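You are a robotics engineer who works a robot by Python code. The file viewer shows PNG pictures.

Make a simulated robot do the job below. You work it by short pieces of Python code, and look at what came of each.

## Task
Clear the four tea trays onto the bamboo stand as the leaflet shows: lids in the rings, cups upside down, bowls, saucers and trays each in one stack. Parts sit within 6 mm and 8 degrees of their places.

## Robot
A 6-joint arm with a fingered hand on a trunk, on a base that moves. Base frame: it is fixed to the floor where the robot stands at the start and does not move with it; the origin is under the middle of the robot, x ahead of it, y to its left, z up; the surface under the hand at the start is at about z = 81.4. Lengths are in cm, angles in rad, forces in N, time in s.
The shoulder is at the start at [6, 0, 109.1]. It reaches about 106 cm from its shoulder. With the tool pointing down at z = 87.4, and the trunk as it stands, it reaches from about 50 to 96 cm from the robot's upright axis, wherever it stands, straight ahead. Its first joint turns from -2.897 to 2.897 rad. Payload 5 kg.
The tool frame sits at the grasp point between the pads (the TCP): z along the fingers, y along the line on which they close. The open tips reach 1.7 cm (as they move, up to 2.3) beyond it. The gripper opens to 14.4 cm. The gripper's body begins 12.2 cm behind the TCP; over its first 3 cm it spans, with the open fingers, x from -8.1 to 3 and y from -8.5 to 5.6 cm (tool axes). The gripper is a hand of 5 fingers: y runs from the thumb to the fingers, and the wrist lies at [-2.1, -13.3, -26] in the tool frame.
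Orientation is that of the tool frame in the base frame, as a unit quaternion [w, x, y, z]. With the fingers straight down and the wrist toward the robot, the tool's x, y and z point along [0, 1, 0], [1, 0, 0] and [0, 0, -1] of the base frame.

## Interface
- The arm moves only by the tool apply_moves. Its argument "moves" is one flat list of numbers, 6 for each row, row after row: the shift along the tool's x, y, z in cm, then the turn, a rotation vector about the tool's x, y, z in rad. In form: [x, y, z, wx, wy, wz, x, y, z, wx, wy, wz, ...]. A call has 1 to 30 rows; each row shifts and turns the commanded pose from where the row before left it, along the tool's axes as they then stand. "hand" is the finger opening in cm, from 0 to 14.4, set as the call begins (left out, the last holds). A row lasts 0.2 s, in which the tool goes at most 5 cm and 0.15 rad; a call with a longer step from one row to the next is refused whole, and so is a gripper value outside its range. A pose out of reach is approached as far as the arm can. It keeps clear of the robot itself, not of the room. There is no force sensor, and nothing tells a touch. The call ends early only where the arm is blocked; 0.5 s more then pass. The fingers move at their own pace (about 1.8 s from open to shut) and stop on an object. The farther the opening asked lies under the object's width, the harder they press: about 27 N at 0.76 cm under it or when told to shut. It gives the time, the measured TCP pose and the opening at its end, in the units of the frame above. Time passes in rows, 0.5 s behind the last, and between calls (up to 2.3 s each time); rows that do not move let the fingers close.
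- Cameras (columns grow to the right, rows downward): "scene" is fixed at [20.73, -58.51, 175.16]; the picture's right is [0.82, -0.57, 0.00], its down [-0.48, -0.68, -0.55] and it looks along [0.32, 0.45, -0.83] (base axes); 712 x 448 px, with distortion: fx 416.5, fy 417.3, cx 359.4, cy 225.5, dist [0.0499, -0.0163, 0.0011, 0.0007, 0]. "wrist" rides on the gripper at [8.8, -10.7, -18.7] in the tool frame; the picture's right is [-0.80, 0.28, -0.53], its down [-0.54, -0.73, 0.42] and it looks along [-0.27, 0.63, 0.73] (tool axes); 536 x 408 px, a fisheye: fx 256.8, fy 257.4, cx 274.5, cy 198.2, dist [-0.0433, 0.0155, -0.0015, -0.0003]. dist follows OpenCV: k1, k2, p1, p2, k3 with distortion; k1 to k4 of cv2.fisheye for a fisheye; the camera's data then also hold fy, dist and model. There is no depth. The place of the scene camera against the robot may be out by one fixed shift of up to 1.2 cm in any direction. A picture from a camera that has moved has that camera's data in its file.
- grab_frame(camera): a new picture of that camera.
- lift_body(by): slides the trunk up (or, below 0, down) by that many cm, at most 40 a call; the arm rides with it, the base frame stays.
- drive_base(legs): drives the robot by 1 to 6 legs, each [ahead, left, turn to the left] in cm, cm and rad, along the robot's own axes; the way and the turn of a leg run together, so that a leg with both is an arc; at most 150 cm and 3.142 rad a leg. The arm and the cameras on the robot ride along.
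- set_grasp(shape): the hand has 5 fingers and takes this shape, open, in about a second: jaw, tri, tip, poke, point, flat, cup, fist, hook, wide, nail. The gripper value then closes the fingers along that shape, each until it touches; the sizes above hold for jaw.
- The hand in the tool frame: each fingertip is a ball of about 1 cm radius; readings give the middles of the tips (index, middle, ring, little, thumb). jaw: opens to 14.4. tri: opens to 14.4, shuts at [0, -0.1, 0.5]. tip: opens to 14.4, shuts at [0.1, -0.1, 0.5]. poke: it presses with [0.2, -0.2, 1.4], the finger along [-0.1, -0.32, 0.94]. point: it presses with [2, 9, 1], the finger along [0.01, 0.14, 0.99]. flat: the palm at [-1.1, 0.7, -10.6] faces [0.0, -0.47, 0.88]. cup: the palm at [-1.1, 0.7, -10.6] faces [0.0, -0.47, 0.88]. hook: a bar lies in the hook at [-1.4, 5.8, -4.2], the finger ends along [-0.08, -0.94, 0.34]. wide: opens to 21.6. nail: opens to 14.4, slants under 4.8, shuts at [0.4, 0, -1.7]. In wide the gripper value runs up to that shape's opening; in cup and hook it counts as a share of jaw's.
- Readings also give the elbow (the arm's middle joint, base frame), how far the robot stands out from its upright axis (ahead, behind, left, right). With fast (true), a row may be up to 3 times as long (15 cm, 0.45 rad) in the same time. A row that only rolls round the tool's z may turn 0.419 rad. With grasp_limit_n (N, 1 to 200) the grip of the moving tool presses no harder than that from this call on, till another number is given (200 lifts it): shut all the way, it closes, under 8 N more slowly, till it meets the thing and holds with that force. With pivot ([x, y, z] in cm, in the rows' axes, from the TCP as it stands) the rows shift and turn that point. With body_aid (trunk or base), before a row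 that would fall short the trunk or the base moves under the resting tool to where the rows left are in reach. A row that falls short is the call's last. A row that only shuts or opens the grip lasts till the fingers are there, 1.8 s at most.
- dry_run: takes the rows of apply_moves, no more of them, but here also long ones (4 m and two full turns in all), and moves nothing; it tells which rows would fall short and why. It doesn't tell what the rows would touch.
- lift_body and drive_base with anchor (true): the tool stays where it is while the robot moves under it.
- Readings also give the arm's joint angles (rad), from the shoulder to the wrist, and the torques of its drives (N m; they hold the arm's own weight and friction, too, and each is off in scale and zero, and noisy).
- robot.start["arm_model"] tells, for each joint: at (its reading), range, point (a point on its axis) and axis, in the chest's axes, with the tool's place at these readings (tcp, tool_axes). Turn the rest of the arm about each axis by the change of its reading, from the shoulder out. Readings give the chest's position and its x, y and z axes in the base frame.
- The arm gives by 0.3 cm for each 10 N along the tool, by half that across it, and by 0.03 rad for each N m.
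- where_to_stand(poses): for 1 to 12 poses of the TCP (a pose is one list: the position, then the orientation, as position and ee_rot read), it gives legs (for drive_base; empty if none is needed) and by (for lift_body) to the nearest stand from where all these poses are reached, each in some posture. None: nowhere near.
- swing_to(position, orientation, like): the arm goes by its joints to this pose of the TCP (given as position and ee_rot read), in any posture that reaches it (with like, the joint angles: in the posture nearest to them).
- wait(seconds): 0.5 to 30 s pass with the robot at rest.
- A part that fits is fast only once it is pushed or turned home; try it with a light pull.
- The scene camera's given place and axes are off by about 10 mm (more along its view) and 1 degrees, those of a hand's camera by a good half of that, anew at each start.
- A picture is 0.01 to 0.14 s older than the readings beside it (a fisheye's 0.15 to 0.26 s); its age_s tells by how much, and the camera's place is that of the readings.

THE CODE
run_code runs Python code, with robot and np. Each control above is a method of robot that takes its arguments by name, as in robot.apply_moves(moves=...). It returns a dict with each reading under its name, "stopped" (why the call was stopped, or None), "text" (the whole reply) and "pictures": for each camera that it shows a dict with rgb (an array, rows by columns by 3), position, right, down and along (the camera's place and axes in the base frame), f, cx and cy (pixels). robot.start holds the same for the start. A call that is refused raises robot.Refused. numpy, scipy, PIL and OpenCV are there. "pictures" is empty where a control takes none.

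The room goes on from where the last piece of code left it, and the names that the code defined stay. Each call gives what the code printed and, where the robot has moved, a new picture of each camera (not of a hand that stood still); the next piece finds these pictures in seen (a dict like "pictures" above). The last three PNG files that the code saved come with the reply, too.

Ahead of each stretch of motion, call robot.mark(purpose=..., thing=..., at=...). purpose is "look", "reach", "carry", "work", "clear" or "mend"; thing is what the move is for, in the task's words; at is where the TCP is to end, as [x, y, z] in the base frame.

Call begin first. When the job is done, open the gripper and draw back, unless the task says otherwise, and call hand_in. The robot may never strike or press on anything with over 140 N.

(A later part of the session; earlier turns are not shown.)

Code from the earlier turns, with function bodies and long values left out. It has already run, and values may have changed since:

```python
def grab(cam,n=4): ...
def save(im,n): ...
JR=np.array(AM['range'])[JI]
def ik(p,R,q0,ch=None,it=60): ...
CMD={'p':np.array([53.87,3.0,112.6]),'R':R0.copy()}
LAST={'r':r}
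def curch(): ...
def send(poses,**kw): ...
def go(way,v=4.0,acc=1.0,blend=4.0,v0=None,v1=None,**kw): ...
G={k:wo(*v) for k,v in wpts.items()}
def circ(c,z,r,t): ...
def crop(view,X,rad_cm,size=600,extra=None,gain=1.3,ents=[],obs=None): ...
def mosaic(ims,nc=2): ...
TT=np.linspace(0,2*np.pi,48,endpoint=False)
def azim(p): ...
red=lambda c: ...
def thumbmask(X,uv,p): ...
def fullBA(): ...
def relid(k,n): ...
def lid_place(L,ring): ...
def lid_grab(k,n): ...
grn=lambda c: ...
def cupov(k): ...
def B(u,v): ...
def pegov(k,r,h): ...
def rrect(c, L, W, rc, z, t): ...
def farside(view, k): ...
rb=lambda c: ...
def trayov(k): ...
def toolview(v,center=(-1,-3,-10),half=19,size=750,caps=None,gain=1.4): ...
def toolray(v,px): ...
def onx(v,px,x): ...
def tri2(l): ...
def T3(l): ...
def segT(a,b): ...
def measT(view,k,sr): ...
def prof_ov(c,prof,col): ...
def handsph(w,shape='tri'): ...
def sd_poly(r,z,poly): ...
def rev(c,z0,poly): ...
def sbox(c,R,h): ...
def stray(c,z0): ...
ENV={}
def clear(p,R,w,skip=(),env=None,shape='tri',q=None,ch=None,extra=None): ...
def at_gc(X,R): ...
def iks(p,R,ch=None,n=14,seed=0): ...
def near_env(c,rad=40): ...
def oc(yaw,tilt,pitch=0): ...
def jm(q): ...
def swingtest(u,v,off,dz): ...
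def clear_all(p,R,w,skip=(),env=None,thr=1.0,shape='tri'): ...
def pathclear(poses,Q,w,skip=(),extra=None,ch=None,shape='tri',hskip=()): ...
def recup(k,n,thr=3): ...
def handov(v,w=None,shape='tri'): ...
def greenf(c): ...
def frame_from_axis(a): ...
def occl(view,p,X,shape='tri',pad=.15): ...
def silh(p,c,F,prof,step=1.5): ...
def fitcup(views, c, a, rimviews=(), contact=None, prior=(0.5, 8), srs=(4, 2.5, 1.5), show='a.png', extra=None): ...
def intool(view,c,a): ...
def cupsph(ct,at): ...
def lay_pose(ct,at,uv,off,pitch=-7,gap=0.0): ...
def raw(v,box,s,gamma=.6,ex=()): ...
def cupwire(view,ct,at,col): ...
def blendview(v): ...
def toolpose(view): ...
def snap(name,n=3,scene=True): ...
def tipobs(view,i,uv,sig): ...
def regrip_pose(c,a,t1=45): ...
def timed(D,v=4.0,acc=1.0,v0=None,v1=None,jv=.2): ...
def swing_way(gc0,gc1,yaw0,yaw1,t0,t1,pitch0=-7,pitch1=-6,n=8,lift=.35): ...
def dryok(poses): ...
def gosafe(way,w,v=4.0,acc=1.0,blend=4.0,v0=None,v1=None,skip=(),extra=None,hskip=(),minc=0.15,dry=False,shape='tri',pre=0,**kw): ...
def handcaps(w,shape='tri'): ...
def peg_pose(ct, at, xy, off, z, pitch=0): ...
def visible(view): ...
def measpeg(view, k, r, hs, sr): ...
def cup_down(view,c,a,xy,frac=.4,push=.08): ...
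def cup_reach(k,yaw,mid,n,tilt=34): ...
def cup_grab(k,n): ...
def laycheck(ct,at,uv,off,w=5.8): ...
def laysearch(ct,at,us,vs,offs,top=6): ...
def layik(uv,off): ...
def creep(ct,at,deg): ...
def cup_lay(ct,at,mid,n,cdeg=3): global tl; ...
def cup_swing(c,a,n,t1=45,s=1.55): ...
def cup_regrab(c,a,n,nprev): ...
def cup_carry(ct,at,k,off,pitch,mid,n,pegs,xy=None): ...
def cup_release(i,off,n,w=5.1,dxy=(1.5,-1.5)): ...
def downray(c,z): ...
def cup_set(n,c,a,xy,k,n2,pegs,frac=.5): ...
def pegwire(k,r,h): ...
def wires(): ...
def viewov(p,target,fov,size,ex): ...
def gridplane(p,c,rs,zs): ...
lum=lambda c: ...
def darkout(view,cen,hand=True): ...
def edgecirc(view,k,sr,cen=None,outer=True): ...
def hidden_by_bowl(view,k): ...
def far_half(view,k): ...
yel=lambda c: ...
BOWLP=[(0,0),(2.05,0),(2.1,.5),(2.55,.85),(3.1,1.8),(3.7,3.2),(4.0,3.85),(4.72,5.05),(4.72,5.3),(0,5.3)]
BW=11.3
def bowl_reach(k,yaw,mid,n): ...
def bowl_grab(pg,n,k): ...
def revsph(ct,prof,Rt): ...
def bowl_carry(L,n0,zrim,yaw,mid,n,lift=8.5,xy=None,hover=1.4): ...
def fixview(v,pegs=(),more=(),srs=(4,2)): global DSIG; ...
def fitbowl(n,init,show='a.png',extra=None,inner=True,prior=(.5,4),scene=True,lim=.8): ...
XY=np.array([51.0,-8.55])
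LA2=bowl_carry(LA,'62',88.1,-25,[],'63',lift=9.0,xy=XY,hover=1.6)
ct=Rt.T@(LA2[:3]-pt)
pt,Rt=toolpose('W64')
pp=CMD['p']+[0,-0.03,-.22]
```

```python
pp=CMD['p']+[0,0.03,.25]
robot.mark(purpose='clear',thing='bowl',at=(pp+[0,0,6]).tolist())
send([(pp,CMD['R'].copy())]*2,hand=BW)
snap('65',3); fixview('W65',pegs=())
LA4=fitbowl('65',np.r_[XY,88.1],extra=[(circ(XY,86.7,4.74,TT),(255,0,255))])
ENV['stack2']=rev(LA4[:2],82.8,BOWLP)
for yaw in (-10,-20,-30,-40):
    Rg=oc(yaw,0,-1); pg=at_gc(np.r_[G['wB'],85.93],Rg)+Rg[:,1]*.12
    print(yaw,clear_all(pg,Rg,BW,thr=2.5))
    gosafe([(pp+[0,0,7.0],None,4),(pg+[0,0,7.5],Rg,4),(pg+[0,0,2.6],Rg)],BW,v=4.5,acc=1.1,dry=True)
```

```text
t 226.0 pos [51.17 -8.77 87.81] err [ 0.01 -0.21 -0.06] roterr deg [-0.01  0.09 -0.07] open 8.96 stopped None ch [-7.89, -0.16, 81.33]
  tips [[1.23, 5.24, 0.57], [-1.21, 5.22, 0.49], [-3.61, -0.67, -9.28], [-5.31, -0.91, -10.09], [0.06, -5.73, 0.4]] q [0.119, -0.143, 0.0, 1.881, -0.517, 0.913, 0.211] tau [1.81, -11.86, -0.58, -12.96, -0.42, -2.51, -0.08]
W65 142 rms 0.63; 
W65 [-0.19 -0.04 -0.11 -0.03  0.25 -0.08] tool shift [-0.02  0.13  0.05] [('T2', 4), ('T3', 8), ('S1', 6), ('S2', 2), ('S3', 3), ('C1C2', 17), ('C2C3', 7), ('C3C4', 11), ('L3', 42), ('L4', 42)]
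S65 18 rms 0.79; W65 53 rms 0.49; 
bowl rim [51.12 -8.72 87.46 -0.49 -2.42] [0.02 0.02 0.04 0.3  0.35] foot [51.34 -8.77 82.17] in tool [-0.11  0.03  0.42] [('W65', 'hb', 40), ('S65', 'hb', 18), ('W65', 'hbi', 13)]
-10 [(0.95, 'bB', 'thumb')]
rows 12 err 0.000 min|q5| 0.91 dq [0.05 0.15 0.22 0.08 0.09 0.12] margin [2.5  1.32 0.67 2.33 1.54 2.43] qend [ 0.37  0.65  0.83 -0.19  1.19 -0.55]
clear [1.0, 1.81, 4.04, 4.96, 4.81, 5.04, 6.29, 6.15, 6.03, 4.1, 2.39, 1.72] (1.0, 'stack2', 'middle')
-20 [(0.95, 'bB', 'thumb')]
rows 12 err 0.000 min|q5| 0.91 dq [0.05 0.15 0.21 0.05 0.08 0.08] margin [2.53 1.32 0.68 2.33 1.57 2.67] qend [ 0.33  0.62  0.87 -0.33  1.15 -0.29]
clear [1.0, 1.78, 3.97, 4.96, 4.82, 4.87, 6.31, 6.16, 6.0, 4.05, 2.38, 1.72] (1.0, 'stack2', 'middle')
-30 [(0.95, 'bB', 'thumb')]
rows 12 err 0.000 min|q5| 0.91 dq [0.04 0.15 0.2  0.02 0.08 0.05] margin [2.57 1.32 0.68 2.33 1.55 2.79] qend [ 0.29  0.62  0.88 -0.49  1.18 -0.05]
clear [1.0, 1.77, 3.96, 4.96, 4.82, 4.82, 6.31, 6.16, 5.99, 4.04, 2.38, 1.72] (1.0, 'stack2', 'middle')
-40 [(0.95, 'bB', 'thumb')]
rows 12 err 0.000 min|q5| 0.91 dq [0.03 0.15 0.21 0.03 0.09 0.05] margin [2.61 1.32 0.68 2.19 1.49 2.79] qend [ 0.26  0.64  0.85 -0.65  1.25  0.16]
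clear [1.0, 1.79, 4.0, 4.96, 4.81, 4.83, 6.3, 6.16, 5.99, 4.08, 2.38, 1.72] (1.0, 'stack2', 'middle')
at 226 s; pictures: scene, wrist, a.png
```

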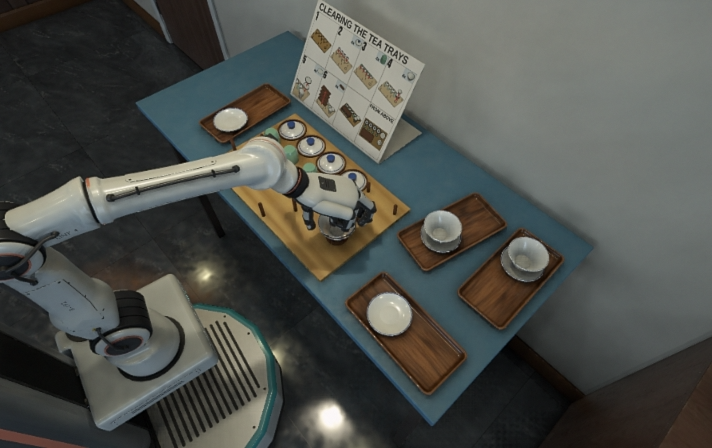

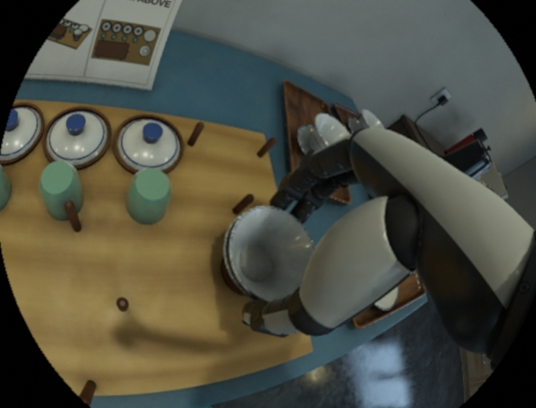

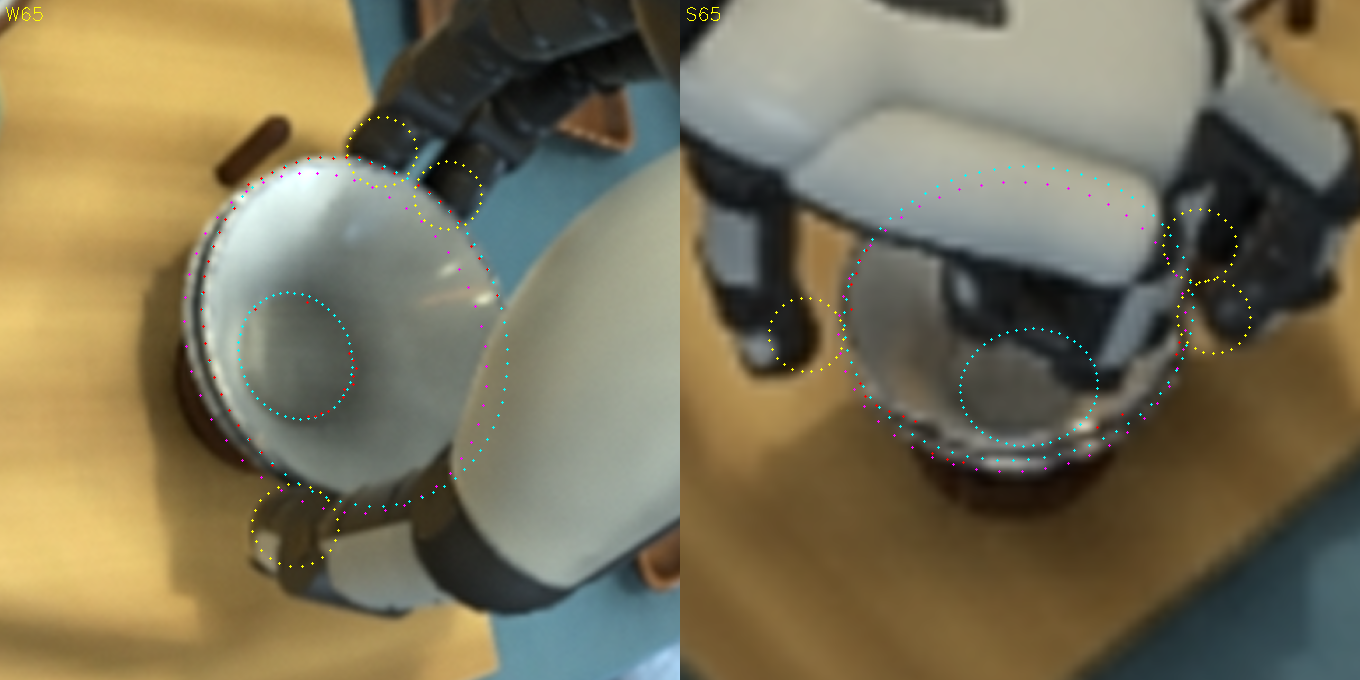

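```python
w=grab('wrist',1); print({k:v for k,v in w.items() if k not in('rgb','f32')})
snap('66',4); fixview('W66',pegs=())
LA4=fitbowl('66',np.r_[XY,87.8],extra=[(circ(XY,86.7,4.74,TT),(255,0,255))],scene=False,prior=(.3,1))
save(mosaic([crop(v,np.r_[XY,86],7,680,[],gain=1.5 if v[0]=='W' else 1.1) for v in ['W66','S66']]),'b.png')
```

```text
{'position': array([ 44.79,   3.94, 106.46]), 'right': array([-0.09, -0.84,  0.54]), 'down': array([-0.88, -0.19, -0.43]), 'along': array([ 0.46, -0.51, -0.72]), 'f': 256.8, 'cx': 274.5, 'cy': 198.2, 'fy': 257.4, 'dist': array([-0.04,  0.02, -0.  , -0.  ]), 'model': 'fisheye', 'age_s': 0.221, 'r': {'stopped': None, 'text': 'taken', 'taken': ''}}
W66 142 rms 0.62; 
W66 [-0.17 -0.05 -0.12 -0.03  0.23 -0.07] tool shift [-0.02  0.13  0.06] [('T2', 4), ('T3', 9), ('S1', 6), ('S2', 2), ('S3', 3), ('C1C2', 17), ('C2C3', 7), ('C3C4', 11), ('L3', 41), ('L4', 42)]
W66 57 rms 0.42; 
bowl rim [51.04 -8.61 87.69  0.43 -0.96] [0.05 0.06 0.11 0.41 0.37] foot [51.13 -8.57 82.39] in tool [-0.05 -0.08  0.2 ] [('W66', 'hb', 41), ('W66', 'hbi', 16)]
at 226 s; pictures: a.png, b.png
```

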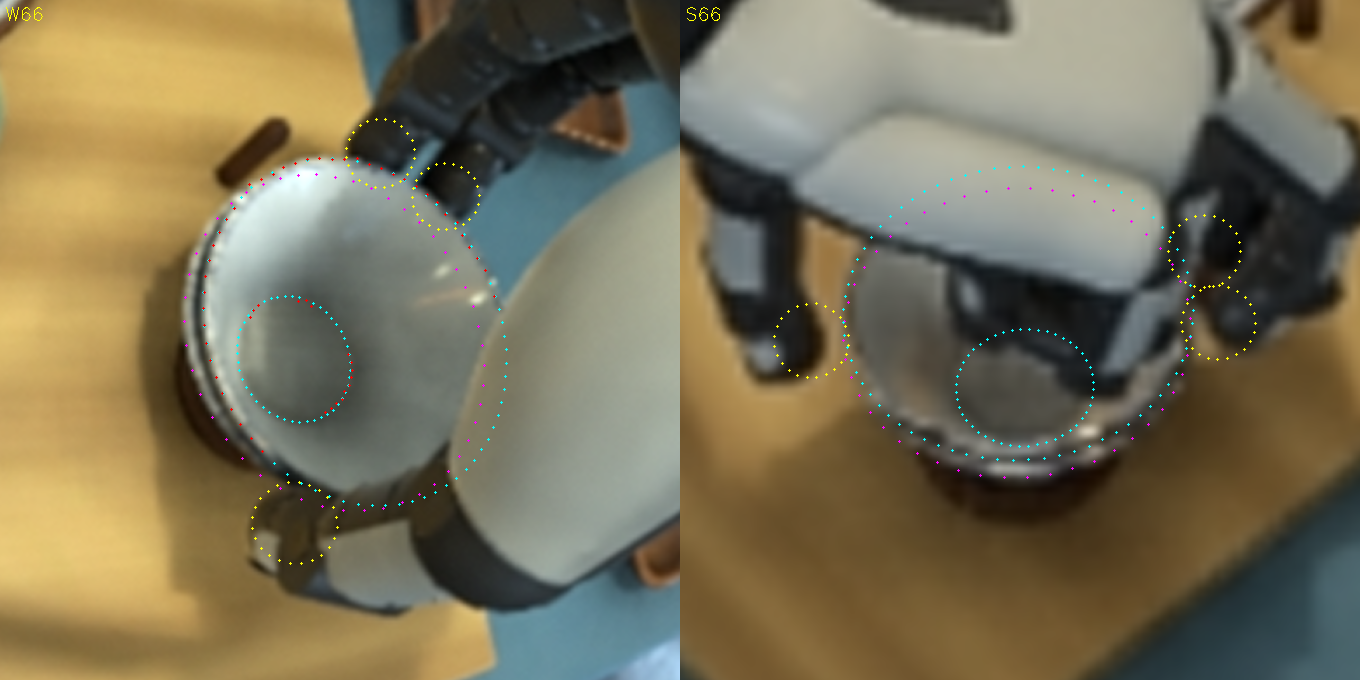

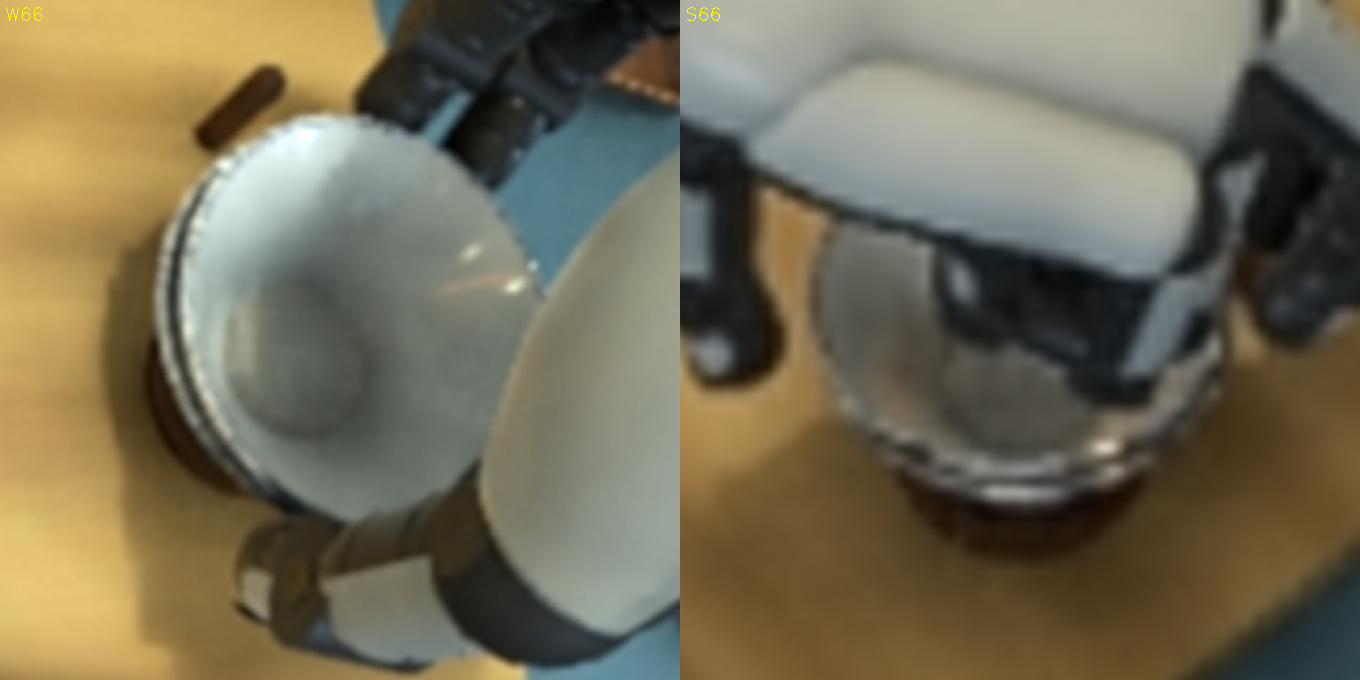

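```python
ENV['stack2']=rev(XY,82.5,BOWLP)
def bowl_reach(k,yaw,mid,n,pre=0,z=85.93):
    Rg=oc(yaw,0,-1); pg=at_gc(np.r_[G['w'+k],z],Rg)+Rg[:,1]*.12
    robot.mark(purpose='reach',thing='bowl',at=pg.tolist())
    print(clear_all(pg,Rg,BW,thr=1.5))
    gosafe(mid+[(pg+[0,0,7.5],Rg,4),(pg+[0,0,2.6],Rg)],BW,v=4.5,acc=1.1,hand=BW,pre=pre)
    snap(n); return pg
pg=bowl_reach('B',-25,[(CMD['p']+[0,0,7.0],None,4)],'67',pre=1)
LB=fitbowl('67',np.r_[G['wB'],86.52])
```

```text
[(0.95, 'bB', 'thumb')]
rows 13 err 0.000 min|q5| 0.91 dq [0.04 0.15 0.2  0.03 0.08 0.07] margin [2.55 1.32 0.68 2.33 1.57 2.78] qend [ 0.31  0.62  0.88 -0.41  1.16 -0.17]
clear [0.9, 0.89, 1.86, 4.19, 5.26, 5.12, 5.18, 6.31, 6.16, 6.0, 4.04, 2.38, 1.72] (0.89, 'stack2', 'thumb')
t 229.3 pos [ 72.71 -23.94  89.04] err [ 0.07 -0.08 -0.04] roterr deg [-0.01  0.09 -0.07] open 11.4 stopped None ch [-7.89, -0.07, 81.1]
  tips [[1.31, 6.55, 0.54], [-1.21, 6.61, 0.49], [-3.5, -0.99, -7.86], [-5.21, -1.18, -8.73], [0.09, -6.75, 0.38]] q [0.318, 0.621, 0.0, 0.866, -0.407, 1.169, -0.178] tau [0.84, -29.17, -0.34, -12.22, -0.09, -2.65, 0.01]
S67 46 rms 0.37; W67 58 rms 0.47; 
bowl rim [ 72.58 -23.83  86.53   0.63  -0.52] [0.02 0.01 0.03 0.26 0.31] foot [ 72.63 -23.77  81.23] in tool [ 0.05 -0.19  2.49] [('W67', 'hb', 53), ('S67', 'hb', 46), ('W67', 'hbi', 5)]
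at 229 s; pictures: scene, wrist, a.png
```

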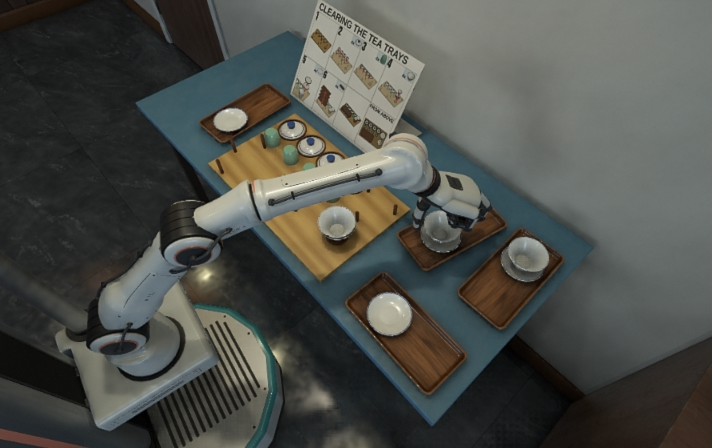

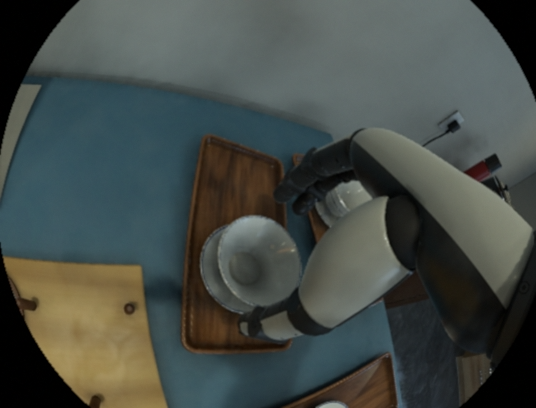

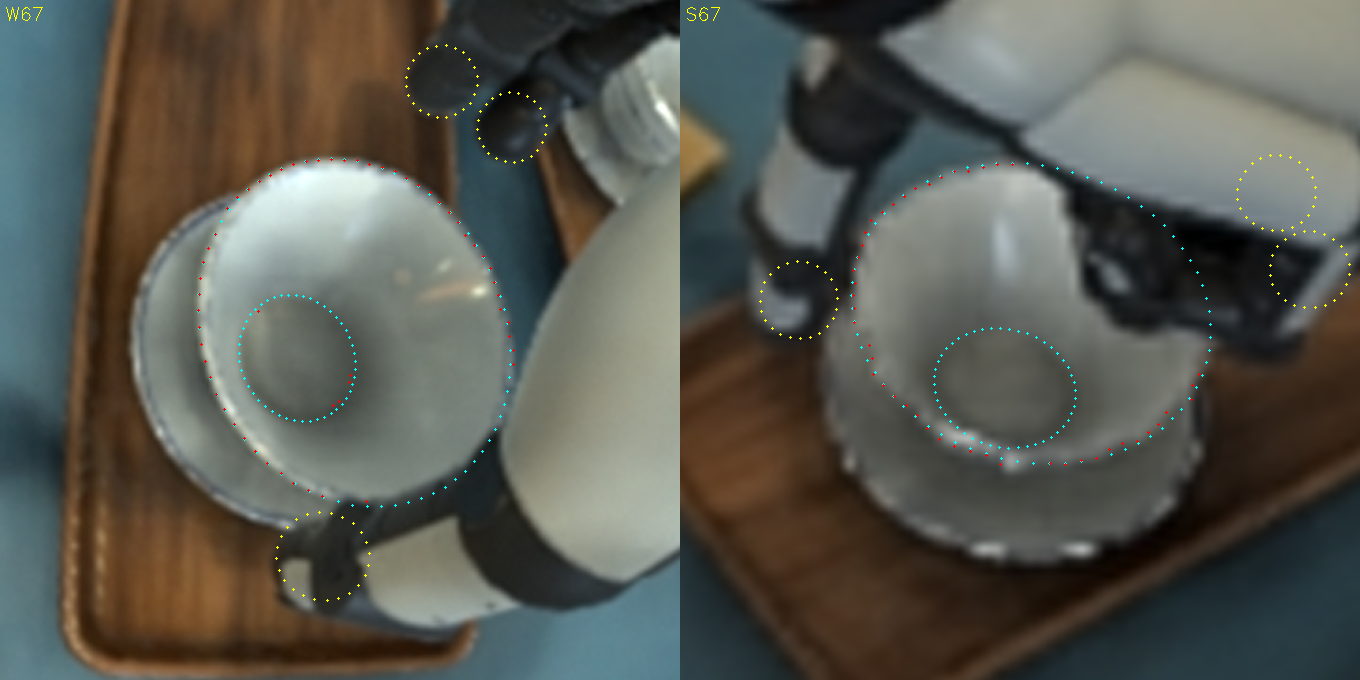

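```python
pg=pg+[.04,0,0]
LB=bowl_grab(pg,'68','B')
save(mosaic([crop('S67',np.r_[XY,86],7,680,[(circ(XY,86.7,4.74,TT),(255,0,255)),(circ(XY,87.8,4.74,TT),(0,255,255))],gain=1.1),crop('S67',np.r_[XY,86],7,680,[],gain=1.1)]),'b.png')
```

```text
rows 4 err 0.000 min|q5| 1.08 dq [0.   0.01 0.03 0.01 0.03 0.01] margin [2.54 1.44 0.83 2.46 1.69 2.82] qend [ 0.31  0.6   0.96 -0.39  1.08 -0.14]
t 230.5 pos [ 72.51 -23.86  86.47] err [-0.11 -0.02 -0.05] roterr deg [-0.01  0.09 -0.07] open 11.4 stopped None ch [-7.89, -0.07, 81.1]
  tips [[1.31, 6.55, 0.54], [-1.21, 6.61, 0.49], [-3.5, -0.99, -7.86], [-5.21, -1.18, -8.73], [0.09, -6.75, 0.38]] q [0.318, 0.602, 0.0, 0.96, -0.382, 1.08, -0.14] tau [0.33, -28.44, -0.52, -12.82, -0.14, -2.73, 0.0]
t 233.2 pos [ 72.54 -23.96  86.48] err [-0.08 -0.12 -0.04] roterr deg [-0.01  0.09 -0.07] open 8.37 stopped None ch [-7.89, -0.07, 81.1]
  tips [[1.27, 4.92, 0.69], [-1.31, 4.96, 0.49], [-3.49, -0.72, -9.23], [-5.22, -0.7, -10.03], [0.05, -5.45, 0.45]] q [0.318, 0.597, 0.0, 0.965, -0.382, 1.077, -0.14] tau [0.43, -28.0, -0.79, -13.38, -0.1, -2.76, 0.07]
S68 25 rms 0.61; W68 51 rms 0.45; 
bowl rim [ 72.34 -23.86  86.64   0.9   -0.42] [0.02 0.02 0.04 0.28 0.33] foot [ 72.38 -23.77  81.34] in tool [-0.01 -0.25 -0.15] [('W68', 'hb', 40), ('S68', 'hb', 25), ('W68', 'hbi', 11)]
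at 233 s; pictures: scene, wrist, a.png, b.png
```

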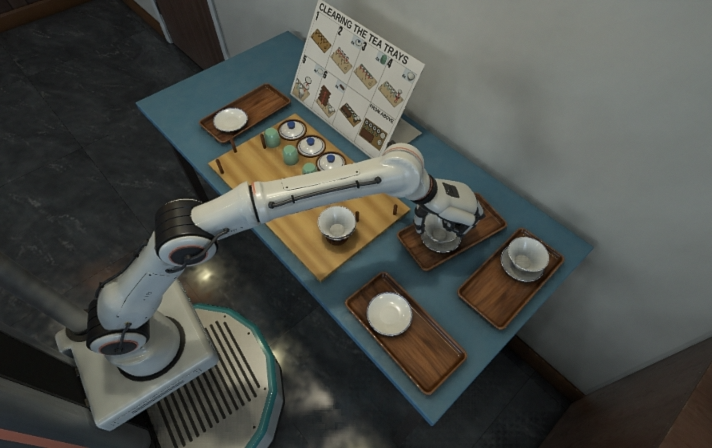

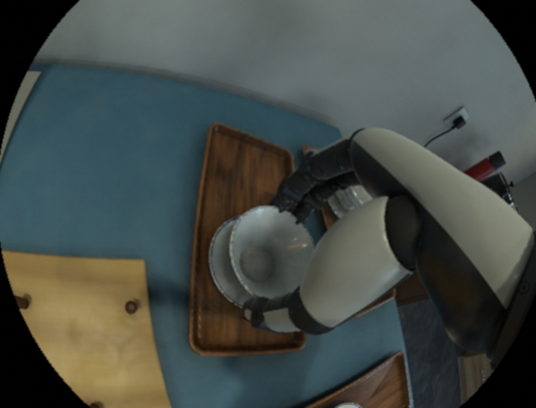

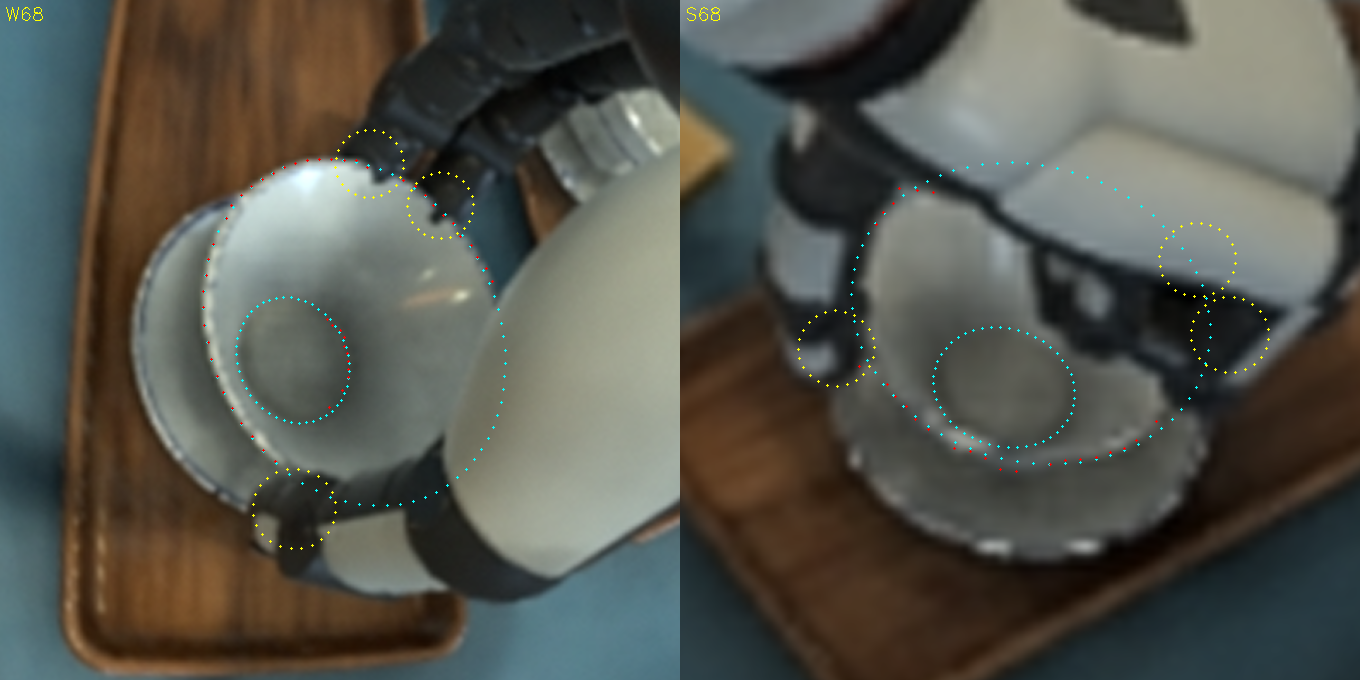

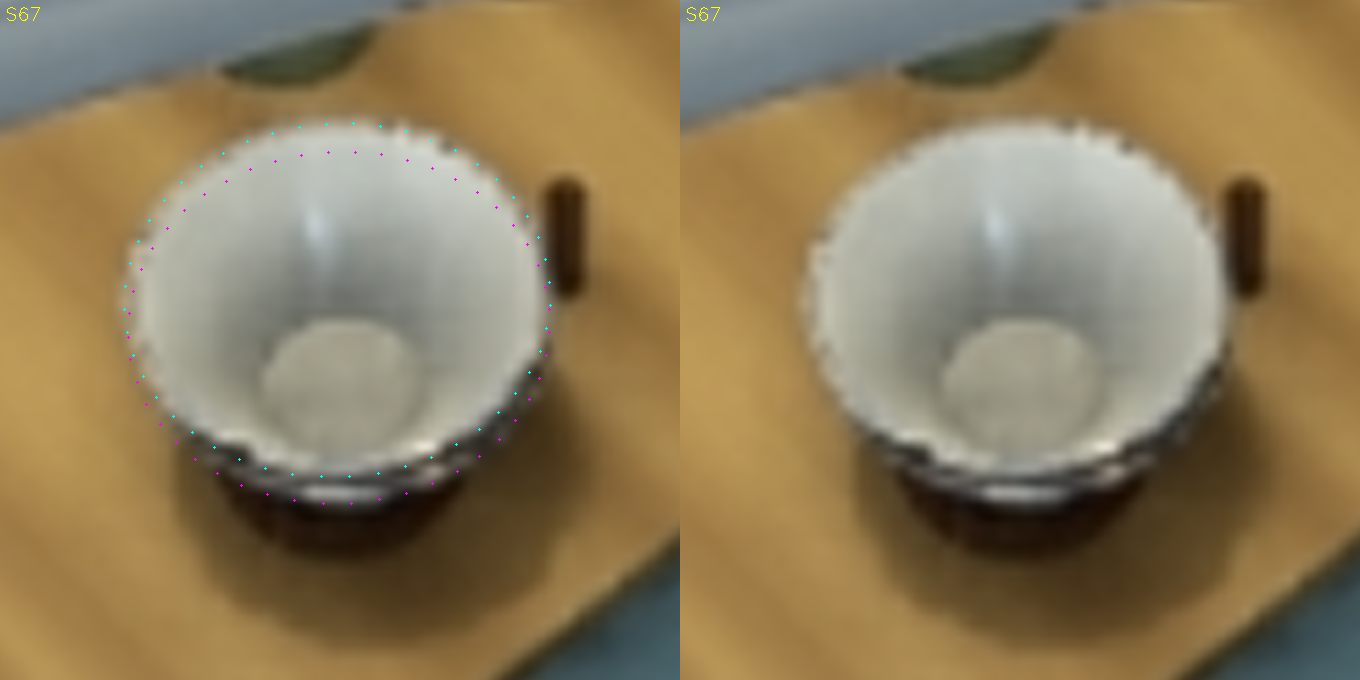

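```python
pt,Rt=toolpose('W68'); LB[:3]=pt+Rt@np.array([0,-.22,-.03])
LB2=bowl_carry(LB,'68',89.1,-25,[],'69',lift=10.0,xy=XY,hover=1.2)
```

```text
rows 16 err 0.000 min|q5| 0.98 dq [0.03 0.13 0.19 0.03 0.1  0.05] margin [2.54 1.32 0.61 2.32 1.46 2.74] qend [ 0.12 -0.14  1.83 -0.53  0.98  0.17]
clear [3.09, 4.3, 6.18, 8.72, 11.72, 12.18, 11.22, 8.76, 7.27, 7.07, 7.07, 6.64, 4.5, 2.64, 1.45, 0.92] (0.92, 'stack2', 'thumb')
held  [-0.56, 0.66, 2.54, 5.08, 8.0, 8.89, 8.23, 7.58, 6.05, 3.67, 3.44, 3.01, 0.85, -1.04, -1.46, -1.71] (-1.71, 'stack')
t 237.6 pos [51.21 -8.69 90.36] err [ 0.01 -0.05  0.09] roterr deg [ 0.12  0.31 -0.07] open 8.34 stopped None ch [-7.86, -0.03, 81.26]
  tips [[1.27, 4.92, 0.69], [-1.31, 4.96, 0.49], [-3.65, -0.76, -9.22], [-5.22, -0.7, -10.03], [0.05, -5.45, 0.45]] q [0.122, -0.141, 0.0, 1.819, -0.518, 0.99, 0.161] tau [0.96, -12.71, -1.09, -12.81, -0.56, -2.83, -0.07]
W69 161 rms 0.53; 
W69 [-0.09  0.06 -0.05 -0.07  0.22 -0.05] tool shift [-0.11  0.01  0.01] [('T2', 5), ('T3', 9), ('S1', 6), ('S2', 2), ('S3', 4), ('C1C2', 17), ('C2C3', 9), ('C3C4', 12), ('L2', 20), ('L3', 39), ('L4', 38)]
S69 16 rms 0.44; W69 53 rms 0.57; 
bowl rim [50.88 -8.54 90.52  1.15  0.59] [0.02 0.02 0.04 0.35 0.33] foot [50.83 -8.44 85.22] in tool [-0.01 -0.26 -0.16] [('W69', 'hb', 40), ('S69', 'hb', 16), ('W69', 'hbi', 13)]
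at 238 s; pictures: scene, wrist, a.png
```

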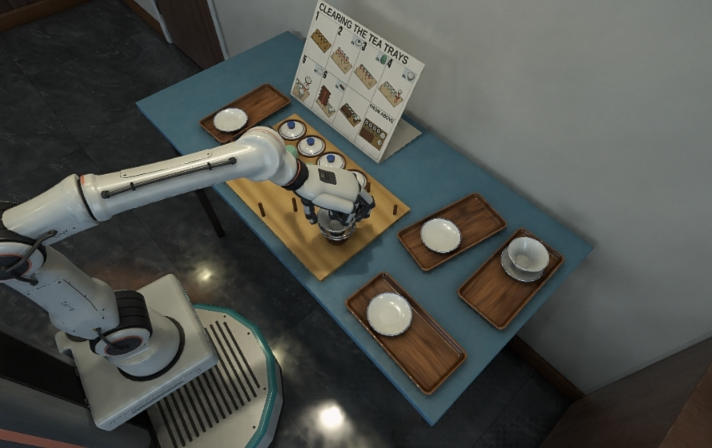

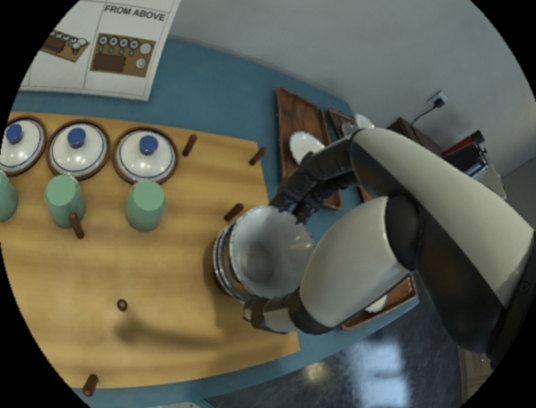

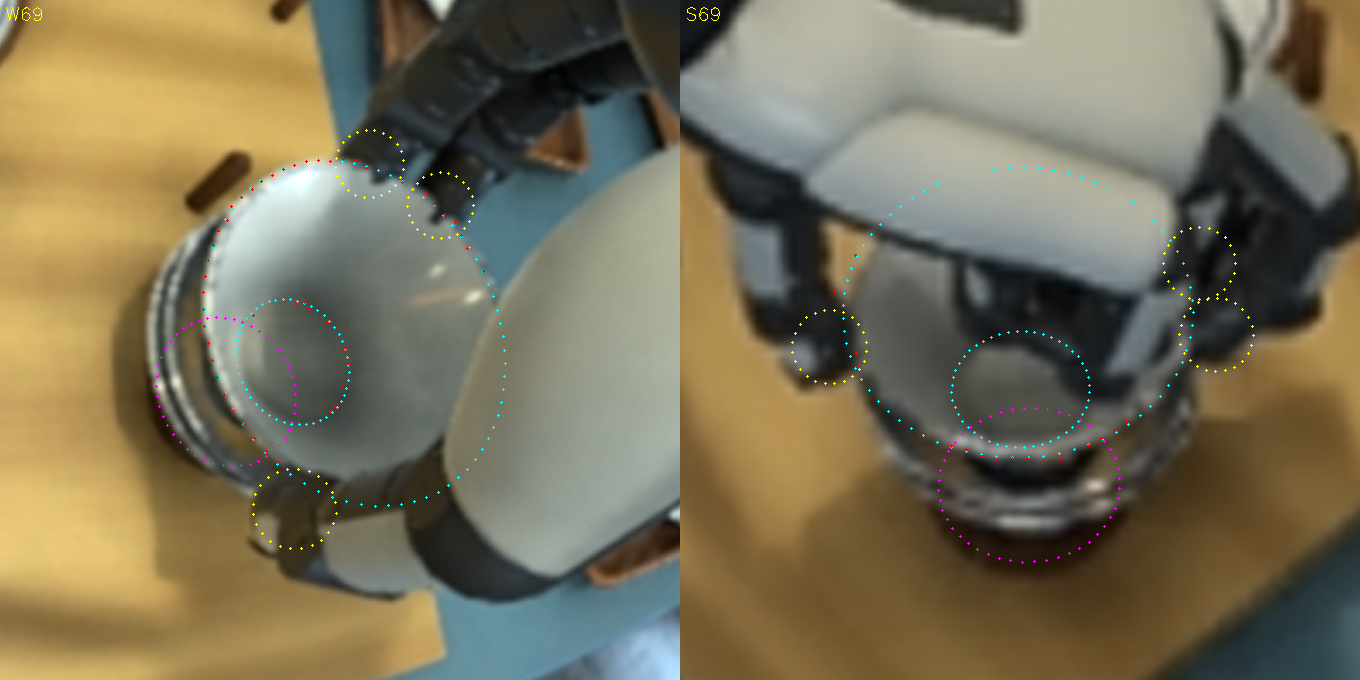

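```python
print(curch(), JR, LAST['r']['text'])
```

```text
[-7.86 -0.03 81.26] [[-2.86  2.86]
 [-1.47  2.06]
 [ 0.03  2.57]
 [-2.86  2.86]
 [-2.86  2.86]
 [-3.    3.  ]] time: 237.6
position: [51.21, -8.69, 90.36]
ee_rot: [0.005, 0.844, 0.537, 0.003]
opening: 8.34
shape: tri
fingertips: [[1.27, 4.92, 0.69], [-1.31, 4.96, 0.49], [-3.65, -0.76, -9.22], [-5.22, -0.7, -10.03], [0.05, -5.45, 0.45]]
joint angles: [0.122, -0.141, 0.0, 1.819, -0.518, 0.99, 0.161]
joint torques: [0.96, -12.71, -1.09, -12.81, -0.56, -2.83, -0.07]
elbow: [-3.04, 0.1, 116.4]
joints allow a turn about the tool's z of: [1.92, -2.094]
trunk travel left (down, up): [-22.1, 36.9]
robot x, y, heading: [-7.53, -0.24, 0.001]
stands out: [67.8, 31.9, 31.9, 31.9]
chest position: [-7.86, -0.03, 81.26]
chest axes: [[1.0, 0.0, -0.0006], [0.0, 1.0, -0.0002], [0.0006, 0.0002, 1.0]]
at 238 s; pictures: none, as the robot has not moved
```

```python
SC=(G['S1'][:2]+G['S2'][:2]+G['S3'][:2])/3; print(SC)
TC=B(-9.52,-7.45)[:2]; print(TC)
def trayg(c,yaw,off=3.5,z=81.3):
    R=oc(yaw,0,-1); return at_gc(np.r_[c[:2],z],R)-R[:,0]*off,R
T={}
T['bC']=(np.r_[G['wC'],86.5],oc(-25,0,-1)); T['bC^']=(np.r_[G['wC'],97],oc(-25,0,-1)); T['RB']=(np.r_[XY,90.2],oc(-25,0,-1)); T['RB^']=(np.r_[XY,98],oc(-25,0,-1))
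for k,y in (('L',40),('A',-60),('B',-15),('C',-15)):
    T['s'+k]=(np.r_[G['s'+k][:2],82.4],oc(y,0,-1)); T['s'+k+'^']=(np.r_[G['s'+k][:2],90],oc(y,0,-1))
T['S']=(np.r_[SC,83.2],oc(-17,0,-1)); T['S^']=(np.r_[SC,94],oc(-17,0,-1)); T['S2']=(np.r_[SC,83.2],oc(33,0,-1))
for k,y in (('L',100.6),('A',6.2),('B',-93.8),('C',-81)):
    T['y'+k]=trayg(G['y'+k],y); T['y'+k+'^']=trayg(G['y'+k],y,z=94)
T['T']=trayg(TC,7.8,z=82.6); T['T^']=trayg(TC,7.8,z=94)
def evalch(ch):
    out=[]
    for k,(p,R) in T.items():
        az=np.arctan2(p[1]-ch[1],p[0]-ch[0]); yw=np.arctan2(R[1,1],R[0,1])
        q,e,sv=ik(p,R,np.r_[-az,.3,1.5,(yw-az)*.8,1.0,-(yw-az)*.5],ch,80)
        out.append((k,e,q))
    return out
for ch in ([-3.3,-7,99],[-1,-5,90],[0,-3,81.2],[-3,-7,81.2]):
    o=evalch(np.array(ch,float)); print(ch)
    for k,e,q in o: print('   ',k,'%.3f'%e,q)
```

```text
[63.75 -6.78]
[44.11 18.74]
[-3.3, -7, 99]
    bC 0.000 [ 0.42  1.11  0.53 -0.27  0.98 -0.24]
    bC^ 0.057 [ 0.42  1.08  0.33 -0.35  1.24 -0.32]
    RB 0.000 [-0.07 -0.16  2.29 -0.82  0.58  0.87]
    RB^ 0.000 [-0.07 -0.25  2.17 -0.7   0.79  0.6 ]
    sL 0.000 [-0.88  0.45  1.75 -0.46  0.35  0.41]
    sL^ 0.000 [-0.88  0.36  1.68 -0.39  0.53  0.23]
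    sA 0.000 [ 0.39  0.12  2.21 -1.15  0.53  1.37]
    sA^ 0.000 [ 0.39  0.    2.14 -0.92  0.68  1.03]
    sB 0.000 [ 0.27  0.55  1.6  -0.09  0.38 -0.11]
    sB^ 0.000 [ 0.27  0.46  1.53 -0.14  0.56 -0.15]
    sC 0.000 [ 0.45  1.16  0.55 -0.08  0.92 -0.51]
    sC^ 0.006 [ 0.45  1.31  0.07 -0.23  1.3  -0.57]
    S 0.000 [-0.05  0.27  1.99 -0.81  0.37  0.87]
    S^ 0.000 [-0.05  0.13  1.88 -0.58  0.62  0.48]
    S2 0.000 [ 0.18  0.37  1.85  0.69  0.68 -1.59]
    yL 0.000 [-0.62  0.94  0.95  0.35  1.24 -1.77]
    yL^ 0.000 [-0.62  0.89  0.73  0.18  1.51 -1.69]
    yA 0.000 [ 0.84  0.38  1.88  0.71  0.79 -1.83]
    yA^ 0.000 [ 0.84  0.22  1.75  0.43  1.03 -1.6 ]
    yB 0.000 [ 0.04  0.88  1.05 -1.15  1.55  1.36]
    yB^ 0.000 [ 0.04  0.81  0.86 -1.24  1.82  1.08]
    yC 0.000 [ 0.31  1.03  0.79 -1.03  1.28  0.99]
    yC^ 0.000 [ 0.31  1.03  0.48 -1.08  1.6   0.68]
    T 0.000 [-0.57 -0.06  2.4  -1.06  0.37  1.2 ]
    T^ 0.000 [-0.57 -0.25  2.26 -0.67  0.66  0.61]
[-1, -5, 90]
    bC 0.000 [ 0.46  1.11  0.3  -0.33  1.25 -0.37]
    bC^ 0.121 [ 0.46  0.97  0.33 -0.36  1.37 -0.4 ]
    RB 0.000 [-0.01 -0.33  2.21 -0.64  0.81  0.49]
    RB^ 0.000 [-0.01 -0.35  2.04 -0.63  1.02  0.32]
    sL 0.000 [-0.89  0.26  1.77 -0.4   0.54  0.25]
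    sL^ 0.000 [-0.89  0.2   1.66 -0.39  0.74  0.12]
    sA 0.000 [ 0.46 -0.05  2.15 -0.85  0.66  0.91]
    sA^ 0.000 [ 0.46 -0.13  2.03 -0.76  0.85  0.68]
    sB 0.000 [ 0.31  0.4   1.58 -0.08  0.58 -0.24]
    sB^ 0.000 [ 0.31  0.35  1.46 -0.15  0.77 -0.28]
    sC 0.000 [ 0.49  1.08  0.46 -0.13  1.12 -0.58]
    sC^ 0.057 [ 0.49  1.06  0.33 -0.2   1.3  -0.61]
    S 0.000 [-0.01  0.09  1.98 -0.56  0.55  0.48]
    S^ 0.000 [-0.01  0.01  1.79 -0.5   0.84  0.24]
    S2 0.000 [ 0.22  0.21  1.82  0.48  0.87 -1.47]
    yL 0.000 [-0.61  0.76  1.04  0.29  1.33 -1.74]
    yL^ 0.000 [-0.61  0.78  0.7   0.1   1.67 -1.67]
    yA 0.000 [ 0.9   0.26  1.8   0.5   1.   -1.72]
    yA^ 0.000 [ 0.9   0.17  1.59  0.28  1.27 -1.58]
    yB 0.000 [ 0.07  0.73  1.08 -1.17  1.65  1.22]
    yB^ 0.000 [ 0.07  0.74  0.76 -1.32  1.99  0.87]
    yC 0.000 [ 0.35  0.91  0.78 -1.02  1.38  0.84]
    yC^ 0.038 [ 0.35  0.99  0.33 -1.11  1.77  0.48]
    T 0.000 [-0.56 -0.31  2.37 -0.69  0.6   0.66]
    T^ 0.000 [-0.56 -0.4   2.16 -0.61  0.93  0.35]
[0, -3, 81.2]
    bC 0.100 [ 0.49  0.99  0.33 -0.34  1.35 -0.42]
    bC^ 0.243 [ 0.49  0.88  0.33 -0.37  1.48 -0.44]
    RB 0.000 [ 0.05 -0.38  2.04 -0.58  1.03  0.23]
    RB^ 0.000 [ 0.05 -0.36  1.83 -0.62  1.25  0.1 ]
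    sL 0.000 [-0.88  0.14  1.71 -0.38  0.75  0.1 ]
    sL^ 0.000 [-0.88  0.12  1.55 -0.41  0.96 -0.01]
    sA 0.000 [ 0.52 -0.13  2.01 -0.71  0.85  0.58]
    sA^ 0.000 [ 0.52 -0.16  1.85 -0.69  1.05  0.41]
    sB 0.000 [ 0.35  0.34  1.45 -0.12  0.8  -0.35]
    sB^ 0.000 [ 0.35  0.33  1.28 -0.2   1.02 -0.39]
    sC 0.072 [ 0.52  1.04  0.33 -0.19  1.32 -0.64]
    sC^ 0.161 [ 0.52  0.95  0.33 -0.23  1.41 -0.64]
    S 0.000 [ 0.04 -0.01  1.86 -0.46  0.76  0.21]
    S^ 0.000 [ 0.04 -0.03  1.62 -0.49  1.07  0.04]
    S2 0.000 [ 0.27  0.13  1.7   0.32  1.09 -1.42]
    yL 0.000 [-0.6   0.67  0.98  0.2   1.5  -1.72]
    yL^ 0.000 [-0.6   0.93  0.21 -0.1   2.07 -1.69]
    yA 0.000 [ 0.94  0.22  1.63  0.33  1.22 -1.65]
    yA^ 0.000 [ 0.94  0.21  1.33  0.14  1.53 -1.57]
    yB 0.000 [ 0.1   0.68  0.95 -1.23  1.81  1.01]
    yB^ 0.014 [ 0.1   1.07  0.03 -1.77  2.58  0.14]
    yC 0.000 [ 0.38  0.96  0.49 -1.06  1.62  0.57]
    yC^ 0.157 [ 0.38  0.89  0.33 -1.09  1.84  0.39]
    T 0.000 [-0.52 -0.45  2.26 -0.57  0.86  0.34]
    T^ 0.000 [-0.52 -0.45  1.98 -0.6   1.17  0.14]
[-3, -7, 81.2]
    bC 0.127 [ 0.42  1.    0.33 -0.37  1.34 -0.35]
    bC^ 0.269 [ 0.42  0.88  0.33 -0.4   1.46 -0.37]
    RB 0.000 [-0.07 -0.29  1.97 -0.67  1.06  0.37]
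    RB^ 0.000 [-0.07 -0.27  1.76 -0.7   1.28  0.22]
    sL 0.000 [-0.88  0.28  1.53 -0.39  0.79  0.08]
    sL^ 0.000 [-0.88  0.27  1.37 -0.42  1.01 -0.03]
    sA 0.000 [ 0.39 -0.11  1.98 -0.8   0.92  0.71]
    sA^ 0.000 [ 0.39 -0.13  1.82 -0.78  1.12  0.53]
    sB 0.000 [ 0.27  0.39  1.38 -0.21  0.82 -0.22]
    sB^ 0.000 [ 0.27  0.38  1.2  -0.27  1.04 -0.29]
    sC 0.095 [ 0.45  1.05  0.33 -0.23  1.3  -0.56]
    sC^ 0.183 [ 0.45  0.96  0.33 -0.26  1.39 -0.57]
    S 0.000 [-0.05  0.07  1.77 -0.54  0.81  0.33]
    S^ 0.000 [-0.05  0.06  1.52 -0.56  1.1   0.13]
    S2 0.000 [ 0.18  0.19  1.63  0.29  1.04 -1.3 ]
    yL 0.000 [-0.62  0.92  0.56  0.1   1.66 -1.66]
    yL^ 0.133 [-0.62  0.89  0.33 -0.02  1.92 -1.62]
    yA 0.000 [ 0.84  0.18  1.67  0.34  1.14 -1.55]
    yA^ 0.000 [ 0.84  0.17  1.38  0.14  1.45 -1.46]
    yB 0.000 [ 0.04  0.81  0.74 -1.3   1.96  0.94]
    yB^ 0.102 [ 0.04  0.8   0.48 -1.42  2.22  0.67]
    yC 0.087 [ 0.31  1.06  0.3  -1.12  1.76  0.53]
    yC^ 0.200 [ 0.31  0.9   0.33 -1.11  1.86  0.44]
    T 0.000 [-0.58 -0.3   2.15 -0.63  0.85  0.44]
    T^ 0.000 [-0.58 -0.32  1.88 -0.64  1.16  0.22]
at 238 s; pictures: none, as the robot has not moved
```

```python
T['bC^']=(np.r_[G['wC'],94],oc(-25,0,-1)); T['sC^']=(np.r_[G['sC'][:2],87],oc(-15,0,-1)); T['yC^']=trayg(G['yC'],-81,z=88); T['yL^']=trayg(G['yL'],100.6,z=90)
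res=[]
for x in (-4,-2,0,2):
  for y in (-10,-7,-4):
    for z in (91,95,99,103):
        o=evalch(np.array([x,y,z],float)); Q=np.array([q for k,e,q in o]); e=max(e for k,e,q in o)
        m=[Q[:,2].min()-.3,2.56-Q[:,2].max(),np.abs(Q[:,4]).min()-.25,Q[:,1].min()+.5]
        if e<1e-3: res.append((round(min(m),2),x,y,z,np.round(m,2)))
for r in sorted(res,key=lambda r:-r[0])[:14]: print(r)
```

```text
(np.float64(0.14), 0, -10, 95, array([0.38, 0.17, 0.17, 0.14]))
(np.float64(0.13), 0, -10, 91, array([0.18, 0.23, 0.27, 0.13]))
(np.float64(0.12), 0, -7, 95, array([0.23, 0.12, 0.18, 0.13]))
(np.float64(0.11), -2, -10, 95, array([0.11, 0.22, 0.2 , 0.2 ]))
(np.float64(0.1), -2, -10, 99, array([0.32, 0.18, 0.1 , 0.23]))
(np.float64(0.1), -2, -7, 99, array([0.13, 0.13, 0.1 , 0.22]))
(np.float64(0.08), 0, -7, 99, array([0.39, 0.08, 0.08, 0.16]))
(np.float64(0.08), 2, -10, 95, array([0.55, 0.13, 0.14, 0.08]))
(np.float64(0.07), 0, -10, 99, array([0.5 , 0.13, 0.07, 0.17]))
(np.float64(0.07), 2, -10, 91, array([0.41, 0.19, 0.25, 0.07]))
(np.float64(0.07), 2, -7, 95, array([0.44, 0.08, 0.15, 0.07]))
(np.float64(0.06), 2, -7, 91, array([0.27, 0.14, 0.25, 0.06]))
(np.float64(0.05), -4, -10, 103, array([0.2 , 0.2 , 0.05, 0.32]))
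(np.float64(0.04), 0, -4, 99, array([0.22, 0.04, 0.05, 0.12]))
at 238 s; pictures: none, as the robot has not moved
```

```python
pp=np.r_[CMD['p'][:2]+[.04,0],89.0]
robot.mark(purpose='carry',thing='bowl',at=pp.tolist())
go([(pp,None)],v=1.0,acc=.5)
snap('70',3)
pt,Rt=toolpose('W70')
LB3=fitbowl('70',pt+Rt@np.array([0,-.24,-.1]),extra=[(circ(XY,87.8,4.74,TT),(255,0,255))])
```

```text
rows 3 err 0.000 min|q5| 0.94 dq [0.01 0.   0.02 0.01 0.02 0.02] margin [2.74 1.32 0.71 2.34 1.87 2.8 ] qend [ 0.12 -0.14  1.86 -0.52  0.94  0.2 ]
t 238.7 pos [51.13 -8.74 88.99] err [-0.11 -0.1  -0.01] roterr deg [ 0.12  0.31 -0.01] open 8.34 stopped None ch [-7.86, -0.03, 81.26]
  tips [[1.27, 4.92, 0.69], [-1.31, 4.96, 0.49], [-3.65, -0.76, -9.22], [-5.22, -0.7, -10.03], [0.05, -5.45, 0.45]] q [0.122, -0.138, 0.0, 1.848, -0.515, 0.951, 0.183] tau [1.03, -12.45, -0.99, -12.49, -0.47, -2.53, -0.02]
S70 16 rms 0.88; W70 45 rms 0.56; 
bowl rim [51.07 -8.77 88.85 -0.43  0.68] [0.03 0.03 0.05 0.42 0.41] foot [51.   -8.81 83.55] in tool [-0.08 -0.05  0.12] [('W70', 'hb', 39), ('S70', 'hb', 16), ('W70', 'hbi', 6)]
at 239 s; pictures: scene, wrist, a.png
```

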